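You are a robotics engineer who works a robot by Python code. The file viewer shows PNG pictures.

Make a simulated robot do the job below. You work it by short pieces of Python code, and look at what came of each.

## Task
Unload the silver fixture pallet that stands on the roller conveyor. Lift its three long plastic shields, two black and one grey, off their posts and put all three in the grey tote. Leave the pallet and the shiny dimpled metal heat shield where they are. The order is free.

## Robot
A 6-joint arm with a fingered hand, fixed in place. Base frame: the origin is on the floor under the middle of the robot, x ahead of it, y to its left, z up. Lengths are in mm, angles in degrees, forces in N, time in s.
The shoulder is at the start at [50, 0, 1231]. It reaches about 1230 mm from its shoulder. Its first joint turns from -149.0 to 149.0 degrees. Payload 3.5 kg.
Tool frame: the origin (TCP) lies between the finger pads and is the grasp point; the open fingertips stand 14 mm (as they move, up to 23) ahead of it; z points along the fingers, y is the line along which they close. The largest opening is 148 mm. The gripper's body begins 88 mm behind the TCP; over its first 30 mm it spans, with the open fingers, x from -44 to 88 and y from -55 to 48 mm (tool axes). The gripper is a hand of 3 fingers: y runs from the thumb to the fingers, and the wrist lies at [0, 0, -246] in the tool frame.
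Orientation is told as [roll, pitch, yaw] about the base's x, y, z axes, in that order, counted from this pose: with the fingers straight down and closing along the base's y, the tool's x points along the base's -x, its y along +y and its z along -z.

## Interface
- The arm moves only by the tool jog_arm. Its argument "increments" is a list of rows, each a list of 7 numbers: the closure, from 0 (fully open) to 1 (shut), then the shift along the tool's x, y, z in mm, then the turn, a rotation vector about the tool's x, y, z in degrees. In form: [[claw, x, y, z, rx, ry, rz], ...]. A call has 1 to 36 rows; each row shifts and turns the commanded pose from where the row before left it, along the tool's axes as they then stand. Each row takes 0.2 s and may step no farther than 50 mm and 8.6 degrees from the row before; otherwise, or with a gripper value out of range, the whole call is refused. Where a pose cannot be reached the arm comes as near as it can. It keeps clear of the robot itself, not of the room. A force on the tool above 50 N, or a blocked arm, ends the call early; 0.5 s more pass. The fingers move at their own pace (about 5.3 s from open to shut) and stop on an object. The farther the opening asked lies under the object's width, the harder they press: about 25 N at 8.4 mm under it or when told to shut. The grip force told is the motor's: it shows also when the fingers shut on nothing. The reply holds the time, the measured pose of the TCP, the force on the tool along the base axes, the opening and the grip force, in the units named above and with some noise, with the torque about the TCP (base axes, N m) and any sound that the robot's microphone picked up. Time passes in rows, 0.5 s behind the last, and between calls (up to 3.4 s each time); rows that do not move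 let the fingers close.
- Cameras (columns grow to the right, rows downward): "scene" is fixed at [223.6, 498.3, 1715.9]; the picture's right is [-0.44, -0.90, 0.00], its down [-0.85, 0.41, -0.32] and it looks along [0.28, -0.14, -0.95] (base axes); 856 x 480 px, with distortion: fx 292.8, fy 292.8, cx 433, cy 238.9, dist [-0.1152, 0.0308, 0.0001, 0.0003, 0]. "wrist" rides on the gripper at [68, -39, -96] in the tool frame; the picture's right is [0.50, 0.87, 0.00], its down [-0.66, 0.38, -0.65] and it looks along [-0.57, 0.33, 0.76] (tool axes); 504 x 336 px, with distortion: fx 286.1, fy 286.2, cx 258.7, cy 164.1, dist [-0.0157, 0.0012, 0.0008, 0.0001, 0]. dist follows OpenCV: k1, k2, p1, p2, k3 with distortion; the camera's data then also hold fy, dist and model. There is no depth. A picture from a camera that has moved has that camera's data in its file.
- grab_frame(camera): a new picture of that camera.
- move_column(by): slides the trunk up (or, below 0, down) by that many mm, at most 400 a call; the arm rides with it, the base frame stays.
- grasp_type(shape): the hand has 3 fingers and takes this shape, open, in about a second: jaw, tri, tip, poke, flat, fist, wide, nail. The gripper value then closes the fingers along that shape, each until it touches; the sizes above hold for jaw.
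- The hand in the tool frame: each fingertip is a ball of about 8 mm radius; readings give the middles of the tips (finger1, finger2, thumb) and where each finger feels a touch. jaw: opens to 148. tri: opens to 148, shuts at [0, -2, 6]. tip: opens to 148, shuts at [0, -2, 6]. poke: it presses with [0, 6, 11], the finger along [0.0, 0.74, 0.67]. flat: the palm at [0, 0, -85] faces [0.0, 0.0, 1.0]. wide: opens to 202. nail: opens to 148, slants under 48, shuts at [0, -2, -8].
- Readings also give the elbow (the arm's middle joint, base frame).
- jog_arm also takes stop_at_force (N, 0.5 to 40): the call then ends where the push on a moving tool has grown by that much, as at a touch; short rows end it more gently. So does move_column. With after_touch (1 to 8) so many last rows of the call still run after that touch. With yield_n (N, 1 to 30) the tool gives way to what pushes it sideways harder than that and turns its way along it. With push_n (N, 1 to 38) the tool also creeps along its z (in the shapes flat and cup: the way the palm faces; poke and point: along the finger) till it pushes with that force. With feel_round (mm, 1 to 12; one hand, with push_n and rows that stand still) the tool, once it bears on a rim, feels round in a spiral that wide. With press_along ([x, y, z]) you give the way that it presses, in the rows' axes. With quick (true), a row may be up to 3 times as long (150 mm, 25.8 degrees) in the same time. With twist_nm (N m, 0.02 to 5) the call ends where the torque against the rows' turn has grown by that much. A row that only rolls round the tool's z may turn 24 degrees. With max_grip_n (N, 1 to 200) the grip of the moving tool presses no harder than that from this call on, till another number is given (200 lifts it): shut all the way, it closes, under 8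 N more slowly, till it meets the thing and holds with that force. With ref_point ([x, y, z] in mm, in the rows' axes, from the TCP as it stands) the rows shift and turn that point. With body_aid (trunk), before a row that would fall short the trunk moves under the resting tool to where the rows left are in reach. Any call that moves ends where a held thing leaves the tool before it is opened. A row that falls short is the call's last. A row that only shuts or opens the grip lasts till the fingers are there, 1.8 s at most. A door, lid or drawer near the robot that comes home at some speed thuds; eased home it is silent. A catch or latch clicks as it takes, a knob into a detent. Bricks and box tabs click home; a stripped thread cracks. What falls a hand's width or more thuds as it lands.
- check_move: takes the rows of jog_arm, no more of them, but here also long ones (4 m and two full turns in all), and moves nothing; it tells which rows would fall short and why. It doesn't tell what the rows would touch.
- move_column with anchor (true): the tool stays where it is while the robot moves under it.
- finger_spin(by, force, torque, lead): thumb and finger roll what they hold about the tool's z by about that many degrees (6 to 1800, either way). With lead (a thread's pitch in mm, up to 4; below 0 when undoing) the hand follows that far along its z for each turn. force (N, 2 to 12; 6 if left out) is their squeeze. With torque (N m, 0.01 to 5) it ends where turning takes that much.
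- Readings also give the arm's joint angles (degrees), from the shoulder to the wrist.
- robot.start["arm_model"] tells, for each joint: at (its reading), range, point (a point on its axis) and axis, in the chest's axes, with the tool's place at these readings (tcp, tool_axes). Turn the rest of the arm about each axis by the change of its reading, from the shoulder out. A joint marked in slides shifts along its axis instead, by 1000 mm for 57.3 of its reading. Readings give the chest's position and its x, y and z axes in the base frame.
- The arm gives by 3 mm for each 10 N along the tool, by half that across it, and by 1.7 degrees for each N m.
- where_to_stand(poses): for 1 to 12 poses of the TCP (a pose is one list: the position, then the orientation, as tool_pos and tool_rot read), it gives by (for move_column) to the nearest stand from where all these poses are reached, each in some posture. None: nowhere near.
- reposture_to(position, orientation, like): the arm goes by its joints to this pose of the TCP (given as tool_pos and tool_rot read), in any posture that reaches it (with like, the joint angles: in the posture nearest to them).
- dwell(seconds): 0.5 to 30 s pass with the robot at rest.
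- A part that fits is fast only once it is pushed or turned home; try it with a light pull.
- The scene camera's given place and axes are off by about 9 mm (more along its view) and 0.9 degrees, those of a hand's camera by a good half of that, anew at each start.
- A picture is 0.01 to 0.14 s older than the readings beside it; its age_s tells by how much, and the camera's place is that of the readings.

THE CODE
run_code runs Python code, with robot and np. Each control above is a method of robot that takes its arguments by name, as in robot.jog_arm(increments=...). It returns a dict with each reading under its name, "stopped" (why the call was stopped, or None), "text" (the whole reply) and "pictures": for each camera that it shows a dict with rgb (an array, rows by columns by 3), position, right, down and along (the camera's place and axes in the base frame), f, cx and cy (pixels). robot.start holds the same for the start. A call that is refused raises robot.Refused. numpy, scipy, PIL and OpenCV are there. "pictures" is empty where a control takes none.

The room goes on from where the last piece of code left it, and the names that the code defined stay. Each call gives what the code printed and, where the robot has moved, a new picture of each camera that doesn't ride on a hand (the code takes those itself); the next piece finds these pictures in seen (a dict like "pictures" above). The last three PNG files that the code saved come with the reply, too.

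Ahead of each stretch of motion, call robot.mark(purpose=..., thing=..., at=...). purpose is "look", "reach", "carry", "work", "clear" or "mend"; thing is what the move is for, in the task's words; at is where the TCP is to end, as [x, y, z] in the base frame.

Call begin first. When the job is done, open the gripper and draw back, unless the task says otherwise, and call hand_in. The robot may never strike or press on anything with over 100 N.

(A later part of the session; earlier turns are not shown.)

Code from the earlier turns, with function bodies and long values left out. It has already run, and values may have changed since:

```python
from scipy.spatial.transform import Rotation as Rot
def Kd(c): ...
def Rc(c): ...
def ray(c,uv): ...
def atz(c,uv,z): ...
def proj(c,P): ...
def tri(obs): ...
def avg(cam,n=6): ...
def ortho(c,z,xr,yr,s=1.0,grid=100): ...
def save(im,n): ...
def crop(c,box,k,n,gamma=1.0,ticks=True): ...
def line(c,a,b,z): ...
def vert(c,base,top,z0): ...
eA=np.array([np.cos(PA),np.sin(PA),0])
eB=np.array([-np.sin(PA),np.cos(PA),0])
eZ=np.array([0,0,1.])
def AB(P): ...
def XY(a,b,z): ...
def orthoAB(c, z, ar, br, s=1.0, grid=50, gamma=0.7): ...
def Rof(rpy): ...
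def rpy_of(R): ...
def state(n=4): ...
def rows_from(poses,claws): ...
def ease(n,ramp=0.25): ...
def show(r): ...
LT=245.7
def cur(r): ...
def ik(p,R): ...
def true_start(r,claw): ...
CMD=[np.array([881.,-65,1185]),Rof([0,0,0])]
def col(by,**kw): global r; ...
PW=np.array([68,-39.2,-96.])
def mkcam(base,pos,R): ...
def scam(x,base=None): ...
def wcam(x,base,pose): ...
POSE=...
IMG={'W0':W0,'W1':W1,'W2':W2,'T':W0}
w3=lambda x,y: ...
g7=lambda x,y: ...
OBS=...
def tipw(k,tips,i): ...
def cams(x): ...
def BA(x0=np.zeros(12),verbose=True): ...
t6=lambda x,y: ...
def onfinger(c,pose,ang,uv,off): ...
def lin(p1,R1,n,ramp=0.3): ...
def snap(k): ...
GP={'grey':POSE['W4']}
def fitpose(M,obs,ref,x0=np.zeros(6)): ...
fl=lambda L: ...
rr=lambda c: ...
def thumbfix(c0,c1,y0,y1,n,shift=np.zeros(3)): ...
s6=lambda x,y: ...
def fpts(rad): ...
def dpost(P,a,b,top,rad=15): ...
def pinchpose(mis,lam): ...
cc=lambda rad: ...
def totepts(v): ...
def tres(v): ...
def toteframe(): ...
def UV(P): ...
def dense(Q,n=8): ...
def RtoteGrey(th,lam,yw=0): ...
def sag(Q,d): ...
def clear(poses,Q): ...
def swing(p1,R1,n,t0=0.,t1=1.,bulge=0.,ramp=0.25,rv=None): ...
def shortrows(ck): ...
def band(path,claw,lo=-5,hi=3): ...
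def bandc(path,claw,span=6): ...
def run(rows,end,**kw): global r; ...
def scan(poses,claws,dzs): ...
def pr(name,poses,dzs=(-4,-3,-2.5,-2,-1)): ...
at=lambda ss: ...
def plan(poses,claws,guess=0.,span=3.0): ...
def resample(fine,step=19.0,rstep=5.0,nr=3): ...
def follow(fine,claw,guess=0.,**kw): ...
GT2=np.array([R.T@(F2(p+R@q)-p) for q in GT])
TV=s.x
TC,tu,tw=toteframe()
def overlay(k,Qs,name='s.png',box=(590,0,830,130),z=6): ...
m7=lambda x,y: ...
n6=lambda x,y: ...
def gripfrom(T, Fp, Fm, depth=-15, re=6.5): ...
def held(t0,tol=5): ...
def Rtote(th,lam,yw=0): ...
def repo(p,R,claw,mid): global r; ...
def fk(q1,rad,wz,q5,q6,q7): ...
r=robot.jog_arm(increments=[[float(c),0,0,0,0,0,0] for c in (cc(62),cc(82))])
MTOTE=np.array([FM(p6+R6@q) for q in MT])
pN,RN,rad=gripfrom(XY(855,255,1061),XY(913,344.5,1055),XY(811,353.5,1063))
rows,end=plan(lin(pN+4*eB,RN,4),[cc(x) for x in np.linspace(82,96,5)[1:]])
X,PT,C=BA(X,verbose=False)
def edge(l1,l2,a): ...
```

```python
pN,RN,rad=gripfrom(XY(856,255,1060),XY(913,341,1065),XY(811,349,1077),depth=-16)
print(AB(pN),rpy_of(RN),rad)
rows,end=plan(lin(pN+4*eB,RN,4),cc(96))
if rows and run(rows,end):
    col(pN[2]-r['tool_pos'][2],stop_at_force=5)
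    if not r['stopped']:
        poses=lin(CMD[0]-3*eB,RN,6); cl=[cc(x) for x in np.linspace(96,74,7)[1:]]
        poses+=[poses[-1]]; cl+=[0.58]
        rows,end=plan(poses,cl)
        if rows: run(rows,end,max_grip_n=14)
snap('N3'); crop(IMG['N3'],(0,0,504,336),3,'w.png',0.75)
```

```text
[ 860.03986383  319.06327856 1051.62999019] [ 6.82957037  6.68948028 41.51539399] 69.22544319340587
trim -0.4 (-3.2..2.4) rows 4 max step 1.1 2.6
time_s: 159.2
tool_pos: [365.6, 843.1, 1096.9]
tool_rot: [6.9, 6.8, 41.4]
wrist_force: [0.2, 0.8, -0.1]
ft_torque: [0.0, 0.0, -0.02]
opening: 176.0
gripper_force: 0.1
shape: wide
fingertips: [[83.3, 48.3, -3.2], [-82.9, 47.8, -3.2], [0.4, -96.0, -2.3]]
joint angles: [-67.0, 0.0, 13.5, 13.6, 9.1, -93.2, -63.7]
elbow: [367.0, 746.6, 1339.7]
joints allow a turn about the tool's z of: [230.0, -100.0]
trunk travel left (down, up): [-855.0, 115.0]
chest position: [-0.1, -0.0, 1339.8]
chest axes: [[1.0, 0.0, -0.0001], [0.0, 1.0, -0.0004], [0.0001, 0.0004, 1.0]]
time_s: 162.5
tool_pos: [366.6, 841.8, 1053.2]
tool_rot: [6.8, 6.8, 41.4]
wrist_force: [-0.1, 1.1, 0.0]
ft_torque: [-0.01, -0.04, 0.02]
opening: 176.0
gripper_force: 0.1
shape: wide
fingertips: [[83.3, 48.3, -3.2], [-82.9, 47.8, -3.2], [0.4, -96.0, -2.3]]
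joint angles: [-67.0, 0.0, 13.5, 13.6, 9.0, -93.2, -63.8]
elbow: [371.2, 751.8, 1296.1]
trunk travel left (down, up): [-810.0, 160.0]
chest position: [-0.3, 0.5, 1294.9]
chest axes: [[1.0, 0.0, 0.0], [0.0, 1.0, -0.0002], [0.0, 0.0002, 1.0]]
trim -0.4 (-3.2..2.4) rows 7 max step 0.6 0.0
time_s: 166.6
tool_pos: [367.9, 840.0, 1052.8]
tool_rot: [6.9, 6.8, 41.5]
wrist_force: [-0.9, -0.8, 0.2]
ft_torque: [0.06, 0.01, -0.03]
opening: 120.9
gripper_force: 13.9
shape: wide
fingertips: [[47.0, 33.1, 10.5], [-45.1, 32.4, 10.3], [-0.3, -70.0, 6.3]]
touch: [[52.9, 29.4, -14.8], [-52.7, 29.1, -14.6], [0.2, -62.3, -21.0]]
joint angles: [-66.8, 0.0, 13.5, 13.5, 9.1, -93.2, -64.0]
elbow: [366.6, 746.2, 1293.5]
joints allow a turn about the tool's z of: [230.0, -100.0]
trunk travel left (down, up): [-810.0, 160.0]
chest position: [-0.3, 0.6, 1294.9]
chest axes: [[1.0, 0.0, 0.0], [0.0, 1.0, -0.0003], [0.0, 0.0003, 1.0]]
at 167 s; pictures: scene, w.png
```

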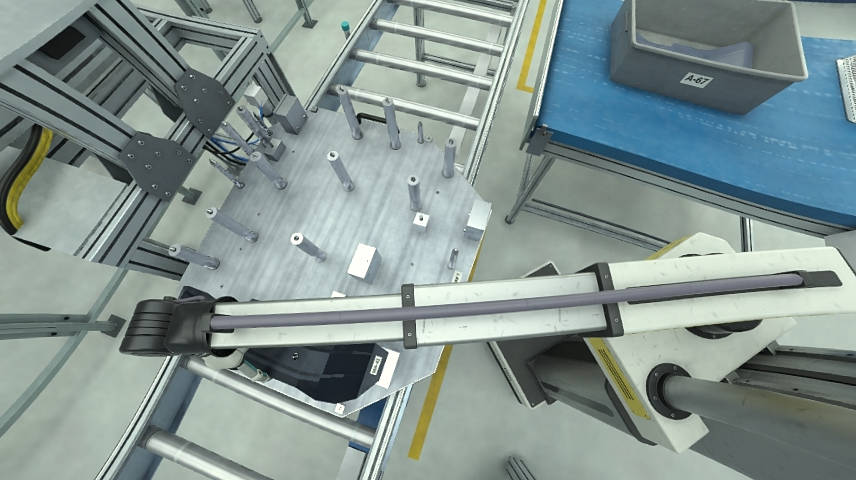

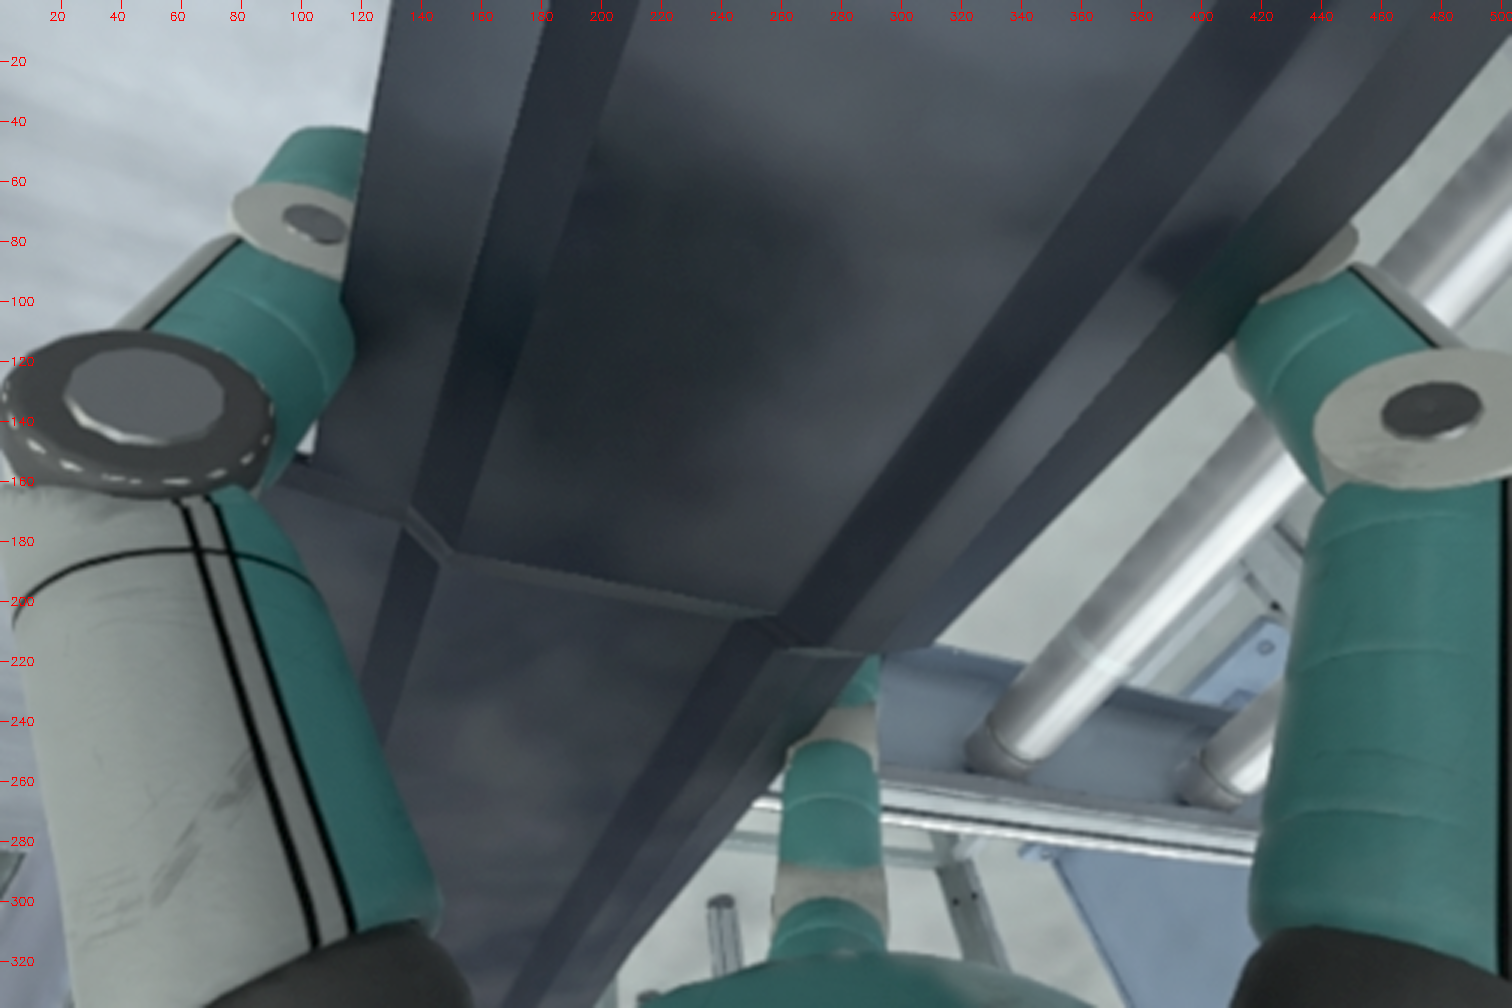

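```python
import inspect
print(r['text'])
print(CMD, rpy_of(CMD[1]))
print(TC,tu,tw,TV)
print(GP.keys(), POSE.keys())
snap('N3b')
```

```text
time_s: 166.6
tool_pos: [367.9, 840.0, 1052.8]
tool_rot: [6.9, 6.8, 41.5]
wrist_force: [-0.9, -0.8, 0.2]
ft_torque: [0.06, 0.01, -0.03]
opening: 120.9
gripper_force: 13.9
shape: wide
fingertips: [[47.0, 33.1, 10.5], [-45.1, 32.4, 10.3], [-0.3, -70.0, 6.3]]
touch: [[52.9, 29.4, -14.8], [-52.7, 29.1, -14.6], [0.2, -62.3, -21.0]]
joint angles: [-66.8, 0.0, 13.5, 13.5, 9.1, -93.2, -64.0]
elbow: [366.6, 746.2, 1293.5]
joints allow a turn about the tool's z of: [230.0, -100.0]
trunk travel left (down, up): [-810.0, 160.0]
chest position: [-0.3, 0.6, 1294.9]
chest axes: [[1.0, 0.0, 0.0], [0.0, 1.0, -0.0003], [0.0, 0.0003, 1.0]]
[array([ 367.19963544,  840.99553946, 1050.7675882 ]), array([[-0.74368003, -0.64774569, -0.16542532],
       [-0.6583088 ,  0.75264619,  0.01237885],
       [ 0.11648839,  0.11810685, -0.98614463]])] [ 6.82957037  6.68948028 41.51539399]
[ 695.80723626 -897.13746569    0.        ] [0.66702186 0.74503814 0.        ] [-0.74503814  0.66702186  0.        ] [ -161.99836456 -1123.7258884      2.16237522   558.98496261
   372.4553391   1049.53300395   556.80601916   366.38680115]
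dict_keys(['grey', 'mid']) dict_keys(['W0', 'W1', 'W2', 'T', 'W3', 'W4', 'W5', 'W6', 'W7', 'W8', 'W9', 'W10', 'W11', 'W12', 'W13', 'W14', 'W15', 'W16', 'W17', 'W18', 'W19', 'W20', 'W21', 'W22', 'M1', 'M2', 'M3', 'M4', 'M5', 'M6', 'M7', 'M8', 'N1', 'N2', 'N3'])
at 167 s; pictures: w.png
```

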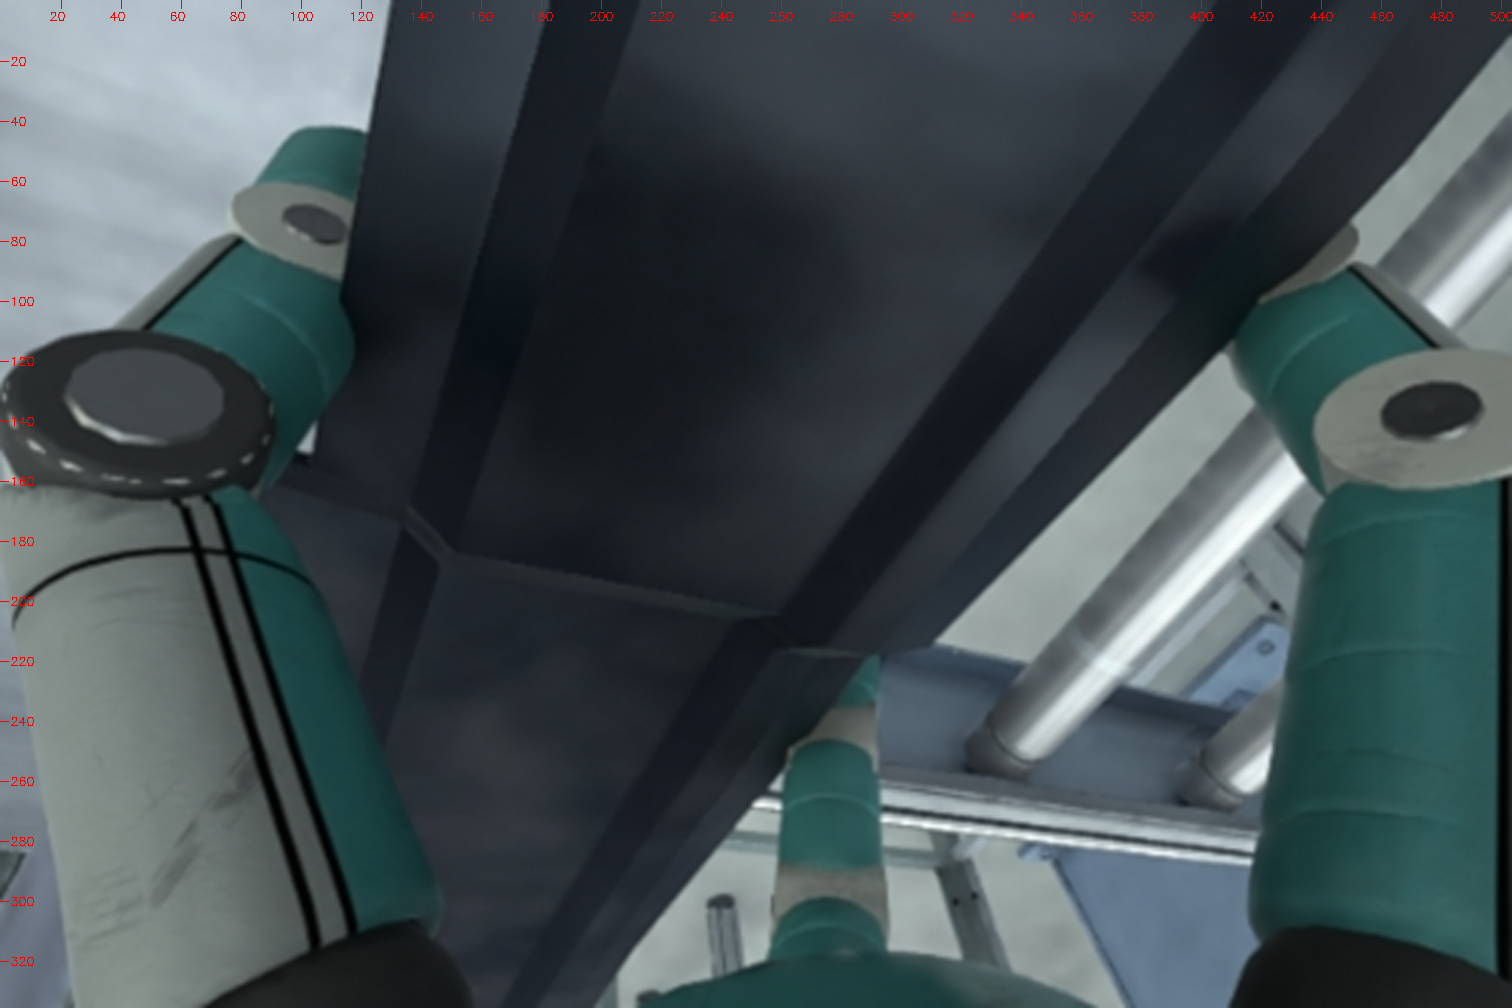

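```python
GP['near']=POSE['N3']
t_0=r['touch']
robot.mark(purpose='carry',thing='wide black shield',at=[float(x) for x in (TC+eZ*965-20*tw+30*tu)])
col(9,stop_at_force=12)
print(held(t_0))
snap('N4')
```

```text
time_s: 167.8
tool_pos: [367.9, 840.7, 1061.1]
tool_rot: [6.9, 6.7, 41.4]
wrist_force: [0.2, -0.3, -2.9]
ft_torque: [0.1, 0.0, -0.02]
opening: 120.8
gripper_force: 14.0
shape: wide
fingertips: [[47.0, 33.1, 10.5], [-45.1, 32.4, 10.3], [-0.3, -70.0, 6.3]]
touch: [[52.9, 29.1, -14.8], [-53.1, 29.3, -15.4], [0.3, -61.8, -21.2]]
joint angles: [-66.8, 0.0, 13.4, 13.5, 9.1, -93.0, -64.0]
elbow: [370.7, 746.1, 1303.7]
trunk travel left (down, up): [-819.0, 151.0]
chest position: [1.2, 0.3, 1304.2]
chest axes: [[1.0, 0.0, -0.0001], [0.0, 1.0, -0.0004], [0.0001, 0.0004, 1.0]]
True
at 168 s; pictures: scene, w.png
```

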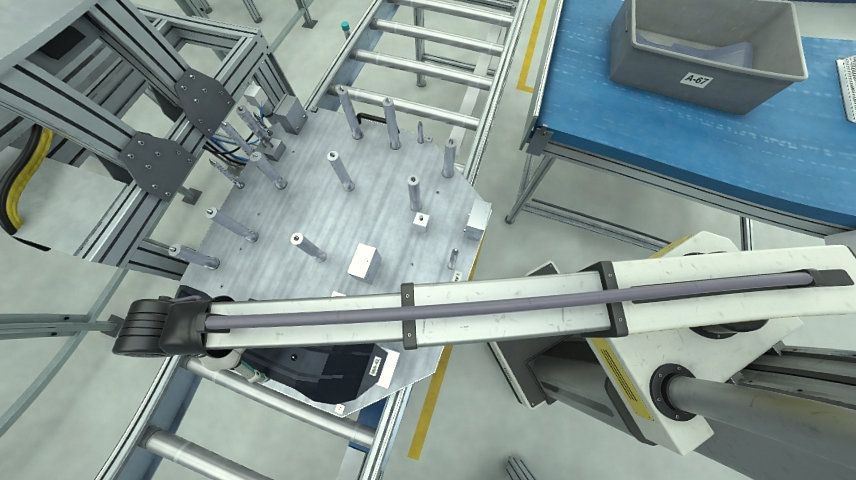

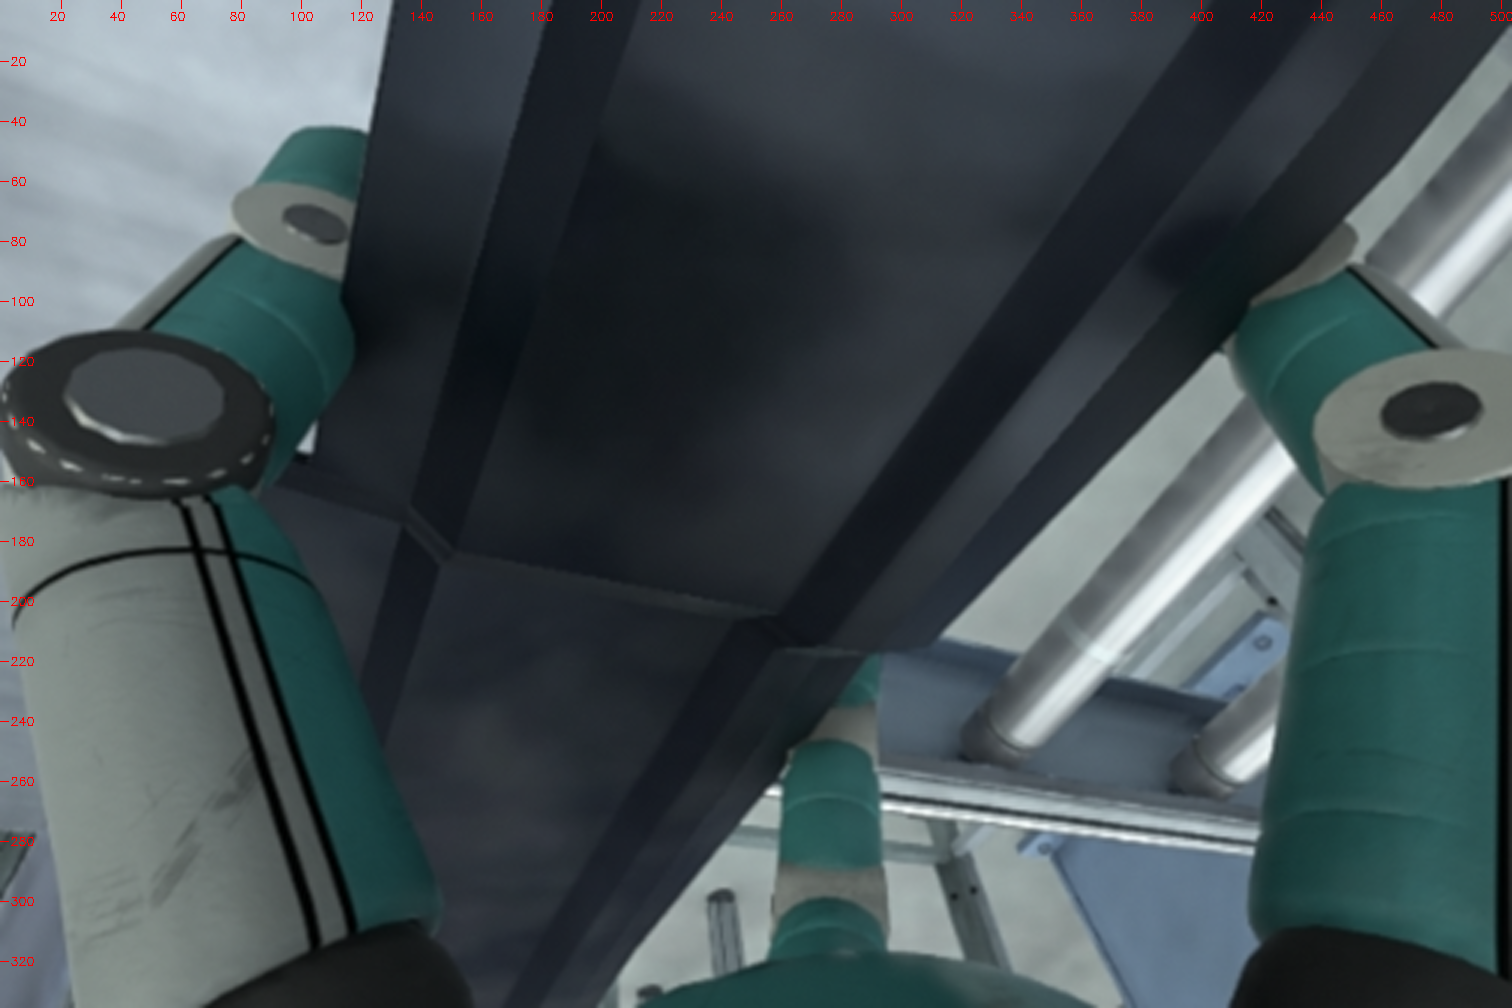

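```python
col(24,stop_at_force=8)
if held(t_0,3) and not r['stopped']:
    col(r['trunk travel left (down, up)'][1]-6 if 'trunk travel left (down, up)' in r else 121)
print(held(t_0,3))
snap('N5')
```

```text
time_s: 169.8
tool_pos: [369.0, 840.3, 1086.4]
tool_rot: [6.9, 6.7, 41.4]
wrist_force: [0.2, -1.1, -1.5]
ft_torque: [0.13, -0.04, 0.0]
opening: 120.8
gripper_force: 14.2
shape: wide
fingertips: [[47.0, 33.1, 10.5], [-45.1, 32.4, 10.3], [-0.3, -70.0, 6.3]]
touch: [[53.2, 29.5, -14.6], [-52.3, 28.5, -14.6], [-0.3, -62.7, -21.0]]
joint angles: [-66.8, 0.0, 13.4, 13.5, 9.1, -93.0, -64.0]
elbow: [370.3, 745.4, 1325.7]
trunk travel left (down, up): [-843.0, 127.0]
chest position: [0.0, 1.6, 1326.2]
chest axes: [[1.0, 0.0, 0.0], [0.0, 1.0, -0.0003], [0.0, 0.0003, 1.0]]
time_s: 171.7
tool_pos: [366.9, 839.9, 1206.5]
tool_rot: [6.9, 6.7, 41.4]
wrist_force: [0.2, 0.1, -2.5]
ft_torque: [0.1, -0.01, 0.0]
opening: 120.8
gripper_force: 13.5
shape: wide
fingertips: [[47.0, 33.1, 10.5], [-45.1, 32.4, 10.3], [-0.3, -70.0, 6.3]]
touch: [[52.5, 29.0, -15.3], [-53.0, 29.2, -15.1], [-1.0, -61.2, -20.3]]
joint angles: [-66.8, 0.0, 13.4, 13.5, 9.1, -93.0, -64.0]
elbow: [370.0, 744.3, 1449.3]
trunk travel left (down, up): [-964.0, 6.0]
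chest position: [0.4, 0.3, 1448.3]
chest axes: [[1.0, 0.0, -0.0001], [0.0, 1.0, -0.0005], [0.0001, 0.0005, 1.0]]
True
at 172 s; pictures: scene, w.png
```

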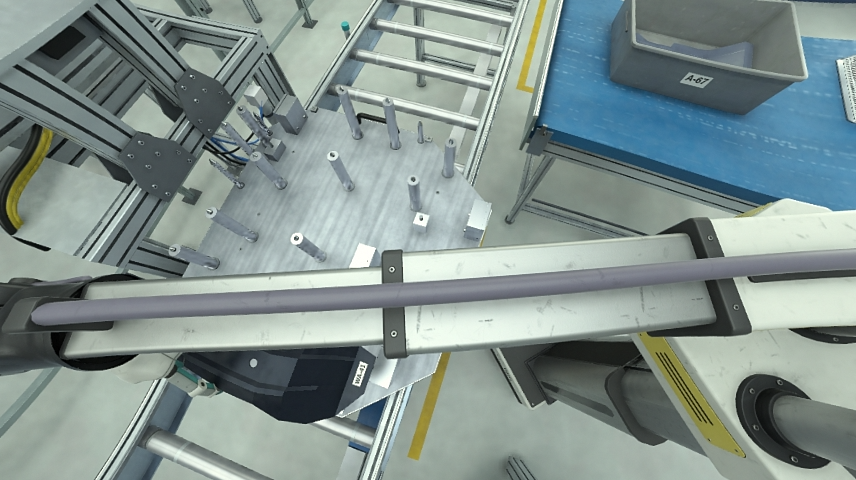

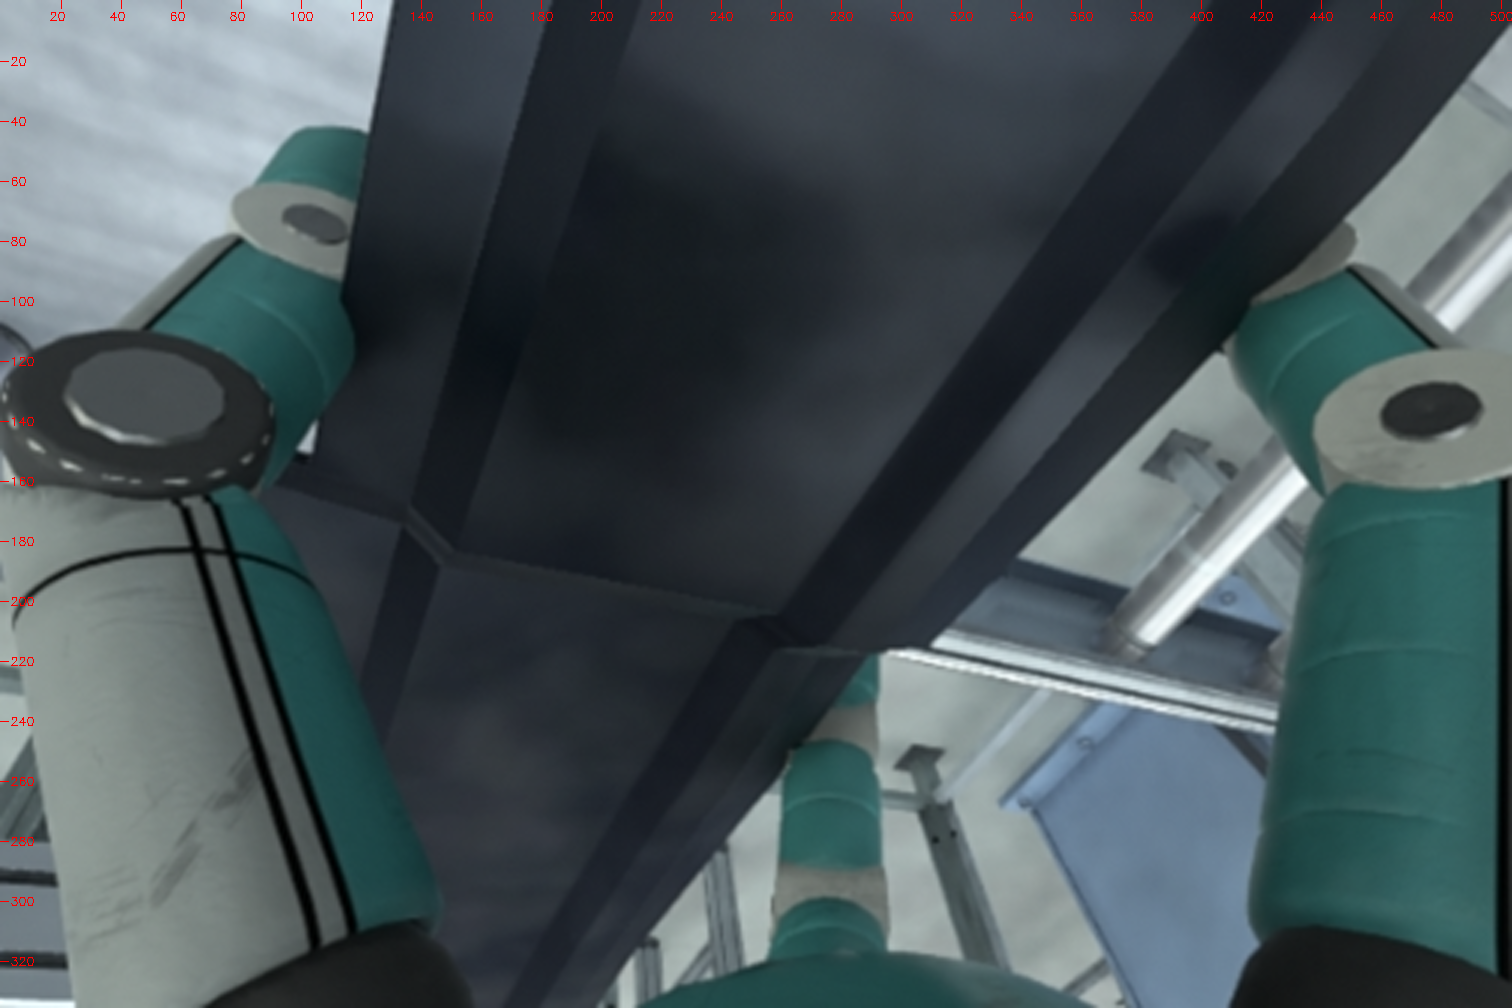

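```python
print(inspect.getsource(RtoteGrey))
NOUT=np.array([XY(*q) for q in [(1138.5,257,1014.5),(1099,310,1053),(1041,336,1063),(913,341,1065),(811,349,1077),(700,368,1055),(628,355,1000),(592,305,1000),(592.6,240.6,1000),(628,228,1000),(700,203,1050),(783,230,1070),(875.7,255,1060),(887,219,1048),(926.5,222,1047),(935.5,256,1052),(1090,256,1053)]])
gp,gR=GP['near']
QN=(NOUT-gp)@gR
print(QN.round(0))
print({k:np.round(AB(v),0) for k,v in PT.items() if k.startswith('n_')})
print('MTOTE',np.round(MTOTE if abs(MTOTE[:,1]).max()<400 else UV(MTOTE)))
comN=(XY(822,290,1058)-gp)@gR; print(comN)
print(ik(*CMD))
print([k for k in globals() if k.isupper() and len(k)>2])
```

```text
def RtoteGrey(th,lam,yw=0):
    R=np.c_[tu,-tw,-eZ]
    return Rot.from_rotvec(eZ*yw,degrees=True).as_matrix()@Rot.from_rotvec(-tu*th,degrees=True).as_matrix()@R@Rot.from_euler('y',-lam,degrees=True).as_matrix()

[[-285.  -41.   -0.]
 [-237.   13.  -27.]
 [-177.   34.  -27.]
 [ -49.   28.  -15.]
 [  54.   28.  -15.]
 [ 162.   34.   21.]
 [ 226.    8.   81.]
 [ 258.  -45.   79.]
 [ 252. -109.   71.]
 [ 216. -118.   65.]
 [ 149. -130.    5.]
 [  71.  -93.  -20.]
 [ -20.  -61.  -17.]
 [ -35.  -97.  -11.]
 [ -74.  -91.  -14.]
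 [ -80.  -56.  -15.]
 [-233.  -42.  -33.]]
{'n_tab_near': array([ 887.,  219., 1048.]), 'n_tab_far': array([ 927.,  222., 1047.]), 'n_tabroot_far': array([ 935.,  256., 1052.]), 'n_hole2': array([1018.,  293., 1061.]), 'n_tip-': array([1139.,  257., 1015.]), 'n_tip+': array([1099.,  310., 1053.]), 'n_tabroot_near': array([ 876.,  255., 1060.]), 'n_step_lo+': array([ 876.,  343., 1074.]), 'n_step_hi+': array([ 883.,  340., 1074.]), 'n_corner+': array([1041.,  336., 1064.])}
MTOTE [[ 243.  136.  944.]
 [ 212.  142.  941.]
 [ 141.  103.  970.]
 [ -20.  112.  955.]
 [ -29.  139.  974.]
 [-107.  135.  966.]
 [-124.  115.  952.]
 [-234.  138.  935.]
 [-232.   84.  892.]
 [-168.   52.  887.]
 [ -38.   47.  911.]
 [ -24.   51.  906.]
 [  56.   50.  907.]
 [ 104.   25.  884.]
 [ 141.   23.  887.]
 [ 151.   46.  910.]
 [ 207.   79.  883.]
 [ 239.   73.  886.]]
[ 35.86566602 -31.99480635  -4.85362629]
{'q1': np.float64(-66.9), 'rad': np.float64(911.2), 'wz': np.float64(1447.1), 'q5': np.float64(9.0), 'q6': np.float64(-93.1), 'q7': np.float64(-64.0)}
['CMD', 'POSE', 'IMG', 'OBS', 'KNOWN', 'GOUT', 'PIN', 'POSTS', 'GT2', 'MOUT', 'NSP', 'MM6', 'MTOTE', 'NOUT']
at 172 s; pictures: none, as the robot has not moved
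```

```python
crop(IMG['M8'],(0,0,504,336),3,'a.png'); crop(IMG['M7'],(0,0,504,336),3,'b.png')
overlay('N5',[])
print(UV(POSE['M8'][0]),rpy_of(POSE['M8'][1]))
print(np.round(GT2) if hasattr(GT2,'shape') else GT2)
```

```text
[[   2.14333354   78.96608174 1168.4       ]] [ 8.75754677e+00  1.25284940e-01 -1.31840477e+02]
[[-240.   41.   41.]
 [-137.    5.    5.]
 [-119.   -9.   31.]
 [ -36.   -6.    9.]
 [ -34.    1.  -24.]
 [  23.    1.  -33.]
 [  37.   -0.  -13.]
 [  77.   -8.  -20.]
 [  88.  -15.  -24.]
 [ 121.   -8.  -46.]
 [ 173.   -6.  -57.]
 [ 244.   -0.  -35.]
 [ 283.   -2.   18.]
 [ 286.   -2.   30.]
 [ 267.   -8.   46.]
 [ 202.  -28.   60.]
 [ 153.  -33.   50.]
 [  57.  -33.   73.]
 [  51.  -32.   97.]
 [ -95.  -38.  139.]
 [-212.   18.  171.]]
at 172 s; pictures: a.png, b.png, s.png
```

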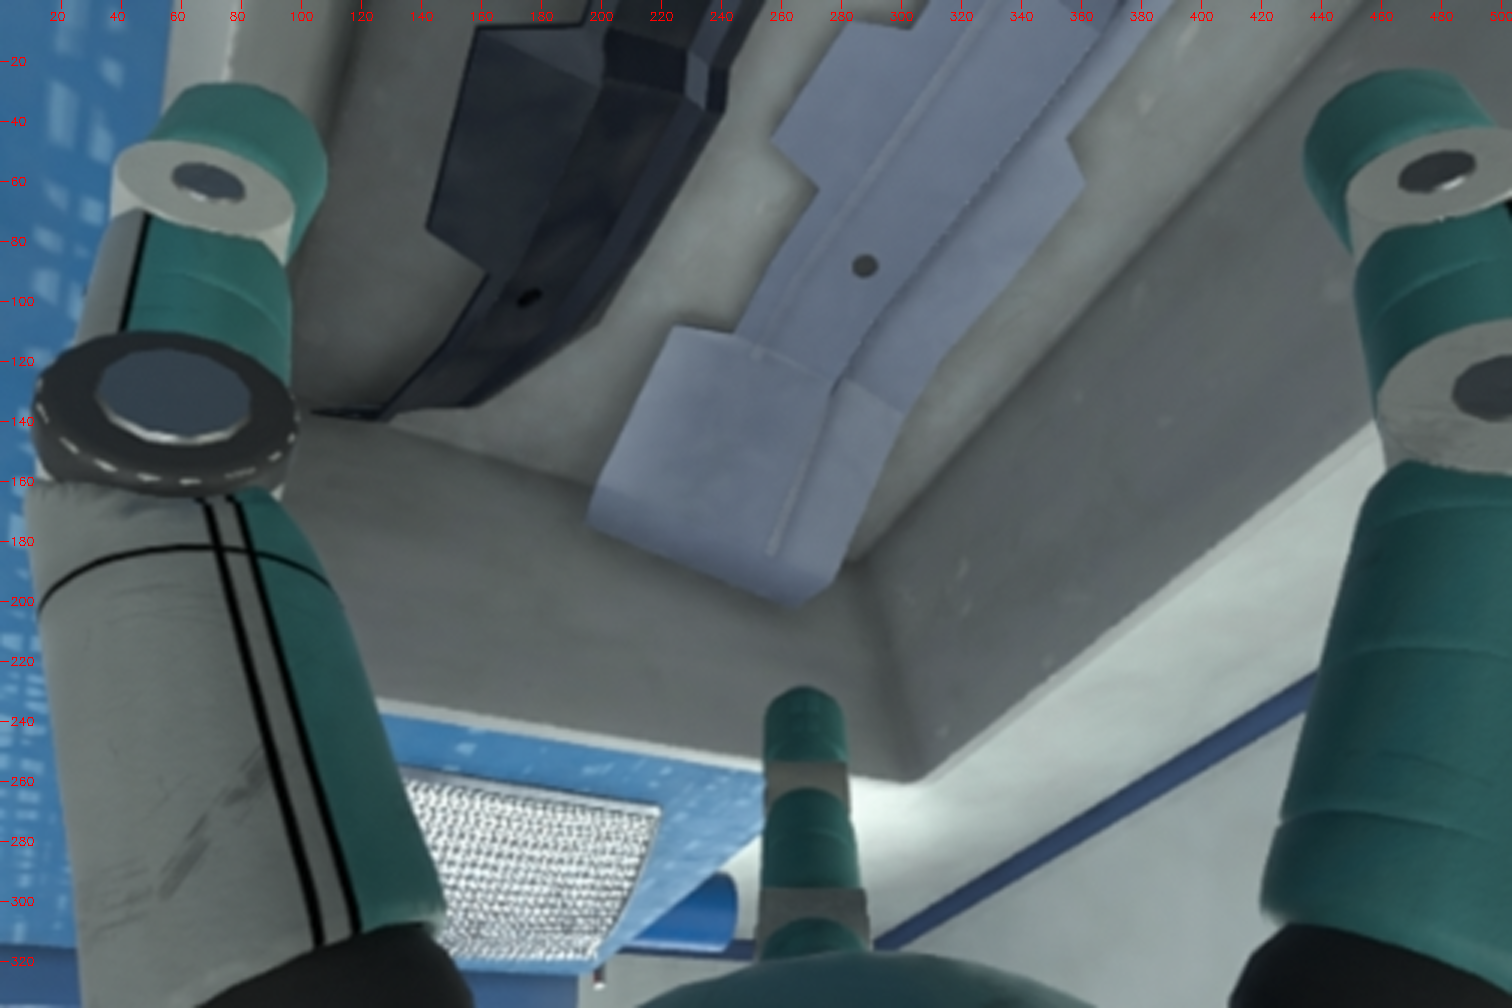

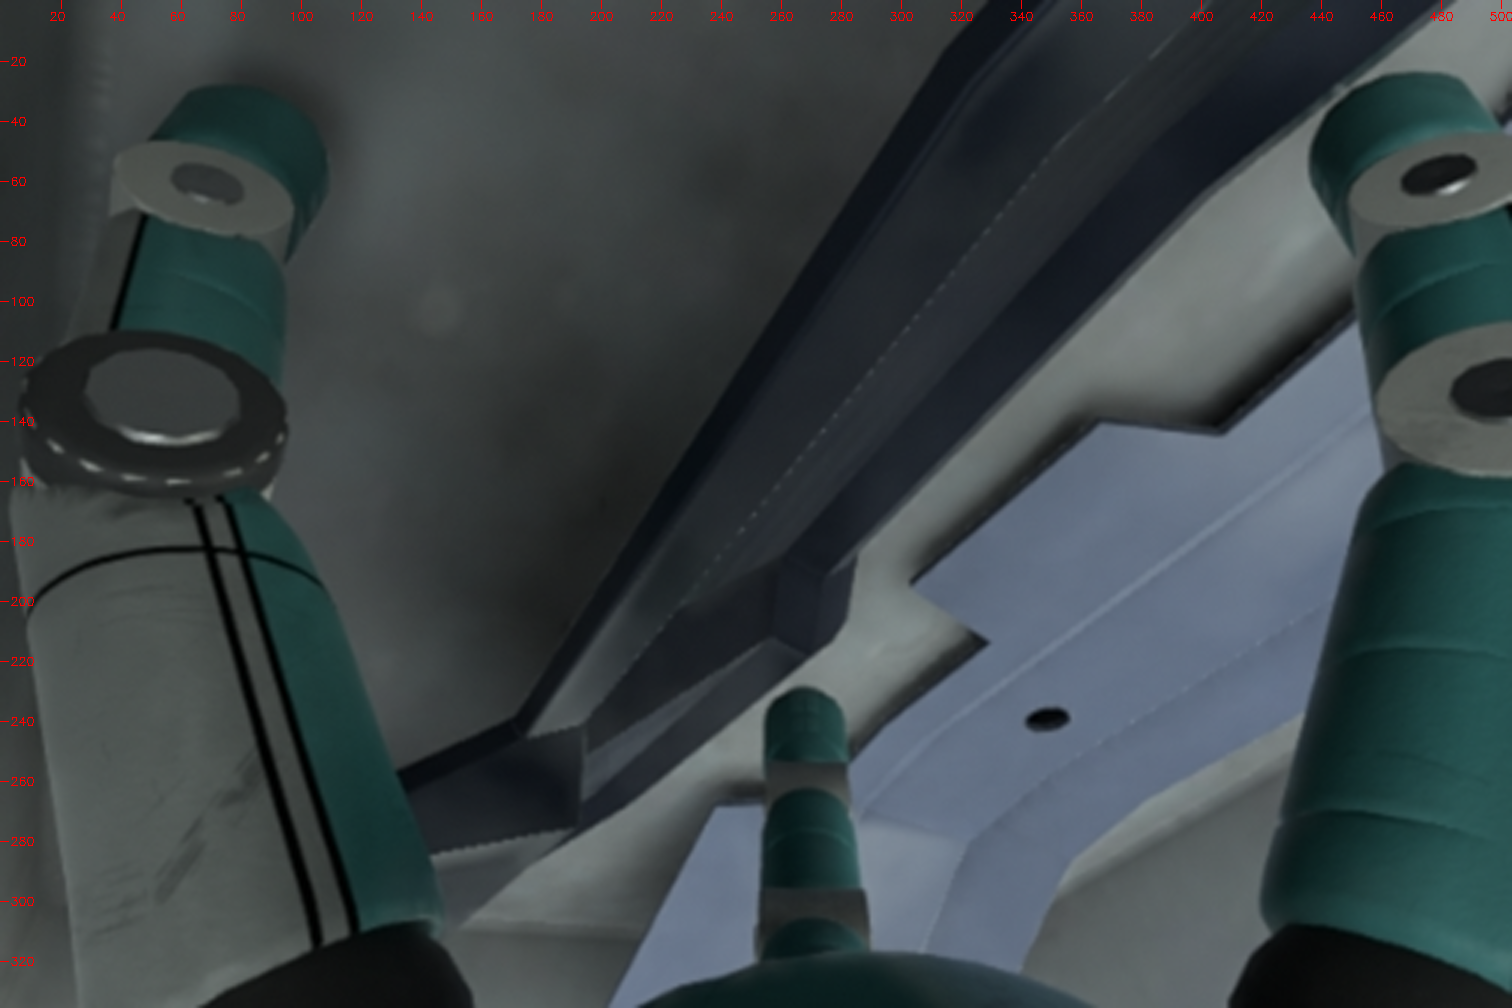

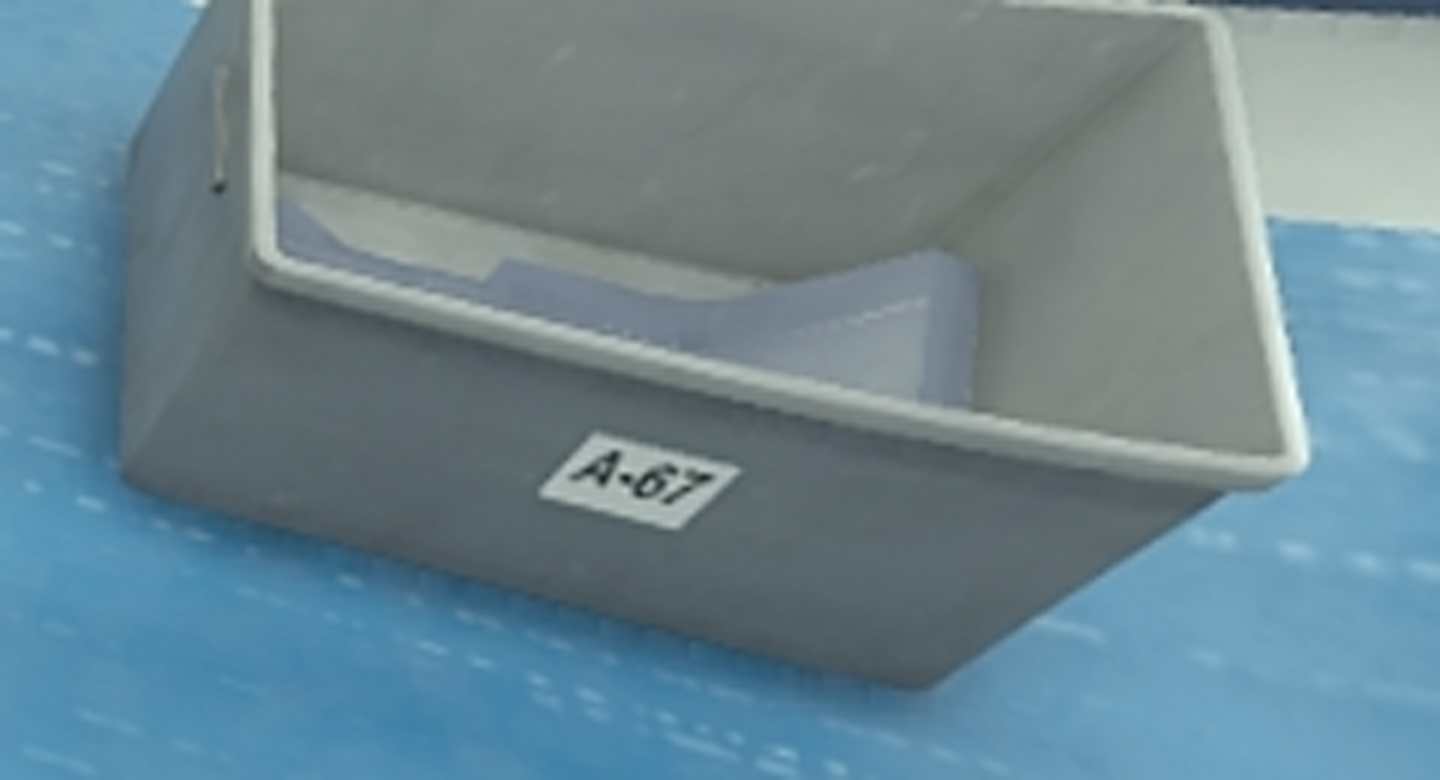

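```python
from scipy.interpolate import LinearNDInterpolator
from matplotlib.path import Path as MP
```

```text
Traceback (most recent call last):
  File "code78", line 2, in <module>
    from matplotlib.path import Path as MP
ModuleNotFoundError: No module named 'matplotlib'
at 172 s; pictures: none, as the robot has not moved
```

```python
from scipy.interpolate import LinearNDInterpolator
Mi=LinearNDInterpolator(MTOTE[:,:2],MTOTE[:,2]+6,fill_value=887)
def pile(U):
    g=np.where((U[:,1]>-145)&(U[:,1]<22),900+np.clip((-U[:,0]-170)/80,0,1)*50,887)
    return np.maximum(g,Mi(U[:,:2]))
QD=dense(QN,6)
HP=np.array([[0,-78,14],[0,-98,10],[47,33,19],[-45,33,19],[75,45,14],[-75,45,14]])
def cand(th,lam,yw,flip=False,rad=993):
    R=Rtote(th,lam,yw)
    if flip: R=R@Rot.from_euler('z',180,degrees=True).as_matrix()
    U=UV(TC+QD@R.T); u0=-(U[:,0].max()+U[:,0].min())/2
    vs=np.arange(-90,90,1.); w=TC[None]+u0*tu+vs[:,None]*tw-LT*R[:,2]
    v0=vs[np.argmax(np.hypot(w[:,0]-50,w[:,1])<=rad)]
    U=U+[u0,v0,0]; gap=U[:,2]-pile(U); z0=-gap.min(); gap+=z0
    H=UV(TC+HP@R.T)+[u0,v0,z0]
    p=TC+u0*tu+v0*tw+z0*eZ
    return dict(p=p,R=R,uvz=(round(u0),round(v0),round(z0)),mu=round(278-U[:,0].max()),mv=(round(184+U[:,1].min()),round(184-U[:,1].max())),gap=gap[::6].round().astype(int).tolist(),com=UV(p+R@comN)[0].round(),top=round(U[:,2].max()+z0),hg=round((H[:,2]-pile(H)).min()),q=ik(p,R))
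for th in (24,28,32,36):
  for lam in (-4,-8,-12,4,8,12):
    for yw in (-10,-15,-20):
        c=cand(th,lam,yw)
        if c['com'][2]<995: print(th,lam,yw,c['uvz'],c['mu'],c['mv'],c['com'],c['top'],c['hg'],c['gap'],float(c['q']['q6']),float(c['q']['q7']))
```

```text
24 -4 -10 (4, 14, 983) 7 (125, 72) [ 45.  40. 977.] 1011 47 [61, 111, 107, 105, 111, 88, 26, 9, 4, 3, 48, 81, 85, 64, 67, 82, 94] -66.4 -5.7
24 -4 -15 (0, 13, 992) 10 (105, 67) [ 42.  35. 986.] 1021 56 [71, 120, 133, 114, 121, 97, 36, 19, 0, 12, 57, 90, 95, 74, 76, 92, 104] -65.9 0.0
24 -4 -20 (-5, 13, 994) 15 (86, 46) [ 39.  31. 987.] 1022 58 [72, 121, 134, 115, 122, 98, 37, 20, 1, 0, 59, 91, 96, 75, 77, 93, 105] -65.7 5.8
24 -8 -10 (2, 16, 966) 6 (133, 70) [ 42.  43. 962.] 998 30 [27, 79, 77, 85, 98, 82, 25, 9, 3, 0, 41, 69, 67, 45, 46, 60, 63] -67.0 -8.6
24 -8 -15 (-3, 14, 973) 8 (111, 69) [ 39.  37. 969.] 1004 37 [33, 85, 102, 91, 104, 88, 31, 16, 10, 6, 47, 75, 74, 52, 52, 67, 69] -66.2 -3.0
24 -8 -20 (-8, 13, 979) 12 (91, 55) [ 37.  32. 975.] 1010 43 [39, 91, 108, 97, 110, 94, 37, 22, 3, 12, 53, 81, 80, 58, 58, 73, 75] -65.5 2.8
24 -12 -10 (-1, 20, 958) 5 (143, 62) [ 39.  48. 956.] 992 22 [0, 55, 55, 73, 92, 83, 31, 18, 11, 6, 42, 64, 57, 34, 32, 47, 39] -68.0 -11.5
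24 -12 -15 (-5, 16, 958) 7 (119, 69) [ 37.  40. 956.] 992 22 [0, 55, 75, 73, 92, 83, 31, 18, 11, 6, 42, 64, 57, 34, 32, 47, 39] -66.7 -5.9
24 -12 -20 (-10, 13, 962) 10 (97, 61) [ 34.  33. 960.] 997 26 [4, 59, 80, 77, 97, 88, 36, 22, 3, 10, 46, 69, 62, 39, 37, 51, 44] -65.6 -0.3
28 -4 -10 (5, -2, 994) 8 (105, 90) [ 46.  23. 985.] 1023 52 [70, 122, 120, 117, 123, 101, 40, 19, 9, 7, 51, 85, 92, 69, 72, 89, 102] -62.4 -5.9
28 -4 -15 (1, -3, 999) 11 (85, 83) [ 43.  18. 991.] 1029 58 [76, 127, 124, 122, 129, 107, 45, 25, 2, 0, 56, 91, 97, 74, 77, 95, 108] -61.9 0.1
28 -4 -20 (-4, -3, 999) 16 (67, 65) [ 40.  15. 991.] 1029 58 [76, 127, 142, 122, 129, 107, 45, 25, 2, 0, 56, 91, 97, 74, 77, 95, 108] -61.7 6.2
28 -8 -10 (3, 0, 974) 6 (114, 89) [ 43.  26. 968.] 1006 32 [33, 87, 87, 94, 106, 91, 34, 16, 5, 1, 40, 69, 71, 47, 47, 64, 68] -63.1 -9.2
28 -8 -15 (-2, -2, 984) 8 (92, 87) [ 41.  21. 978.] 1017 43 [43, 98, 95, 104, 117, 102, 45, 26, 3, 12, 50, 80, 81, 57, 58, 75, 78] -62.2 -3.3
28 -8 -20 (-6, -3, 986) 13 (73, 72) [ 38.  16. 979.] 1018 44 [45, 99, 117, 106, 118, 103, 46, 27, 4, 0, 52, 81, 82, 58, 59, 76, 79] -61.5 2.7
28 -12 -10 (0, 4, 959) 5 (125, 80) [ 40.  32. 955.] 995 17 [0, 58, 59, 76, 95, 86, 34, 17, 6, 0, 34, 59, 54, 29, 28, 44, 38] -64.1 -12.4
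28 -12 -15 (-4, 0, 967) 7 (101, 88) [ 38.  24. 962.] 1002 25 [8, 65, 64, 83, 102, 94, 41, 25, 1, 8, 42, 66, 62, 37, 35, 52, 46] -62.7 -6.6
28 -12 -20 (-8, -3, 972) 10 (79, 79) [ 35.  17. 968.] 1008 30 [13, 71, 92, 89, 108, 99, 47, 30, 6, 0, 47, 72, 67, 42, 41, 57, 51] -61.6 -0.7
32 -4 -10 (6, -18, 1005) 8 (85, 108) [ 46.   6. 994.] 1036 57 [79, 83, 134, 129, 135, 114, 53, 29, 2, 0, 53, 90, 99, 73, 77, 97, 110] -58.4 -6.2
32 -4 -15 (2, -18, 1005) 11 (66, 99) [ 44.   3. 994.] 1036 57 [79, 133, 132, 129, 135, 114, 53, 29, 2, 0, 53, 90, 99, 73, 77, 97, 110] -57.9 0.2
32 -4 -20 (-2, -18, 1005) 17 (48, 80) [ 42.  -1. 994.] 1036 57 [79, 133, 149, 129, 135, 114, 53, 29, 2, 0, 53, 90, 99, 73, 77, 97, 110] -57.8 6.6
32 -8 -10 (4, -15, 989) 6 (96, 108) [ 44.  11. 981.] 1023 42 [47, 51, 105, 111, 123, 109, 52, 30, 2, 11, 47, 78, 82, 56, 57, 76, 81] -59.1 -9.9
32 -8 -15 (0, -17, 992) 8 (75, 105) [ 42.   5. 983.] 1025 44 [49, 106, 105, 113, 125, 111, 54, 32, 5, 0, 49, 81, 84, 58, 59, 79, 83] -58.2 -3.6
32 -8 -20 (-4, -19, 992) 13 (54, 89) [ 40.  -1. 983.] 1025 44 [49, 106, 104, 113, 125, 111, 54, 32, 5, 0, 49, 81, 84, 58, 59, 79, 83] -57.5 2.8
32 -12 -10 (1, -11, 982) 5 (108, 98) [ 40.  16. 975.] 1018 35 [23, 27, 85, 100, 118, 111, 58, 38, 23, 17, 48, 75, 73, 46, 45, 64, 59] -60.3 -13.5
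32 -12 -15 (-3, -15, 978) 7 (84, 106) [ 39.   9. 972.] 1015 31 [20, 79, 79, 97, 115, 107, 55, 35, 7, 0, 45, 71, 69, 43, 42, 60, 56] -58.8 -7.4
32 -12 -20 (-7, -18, 978) 10 (62, 97) [ 37.   2. 972.] 1015 31 [20, 79, 78, 97, 115, 107, 55, 35, 7, 0, 45, 71, 69, 43, 42, 60, 56] -57.6 -1.1
36 -8 -10 (4, -30, 997) 6 (79, 126) [ 44.  -5. 986.] 1031 45 [54, 60, 115, 120, 131, 118, 62, 36, 5, 0, 46, 79, 85, 58, 59, 81, 86] -55.2 -10.7
36 -8 -15 (1, -32, 997) 9 (57, 123) [ 43. -10. 986.] 1031 40 [54, 60, 114, 120, 131, 118, 62, 36, 5, 0, 46, 79, 85, 58, 59, 81, 86] -54.2 -4.0
36 -8 -20 (-3, -34, 997) 13 (37, 106) [ 41. -16. 986.] 1031 40 [54, 112, 113, 120, 131, 118, 75, 36, 5, 0, 46, 79, 85, 58, 59, 81, 86] -53.5 2.8
36 -12 -15 (-1, -30, 984) 7 (68, 124) [ 40.  -7. 976.] 1021 32 [26, 31, 89, 104, 121, 115, 63, 39, 7, 0, 42, 71, 72, 43, 43, 63, 60] -54.8 -8.2
36 -12 -20 (-5, -33, 984) 10 (46, 114) [ 38. -14. 976.] 1021 28 [26, 86, 88, 104, 121, 115, 63, 39, 7, 0, 42, 71, 72, 43, 43, 63, 60] -53.6 -1.5
at 172 s; pictures: none, as the robot has not moved
```

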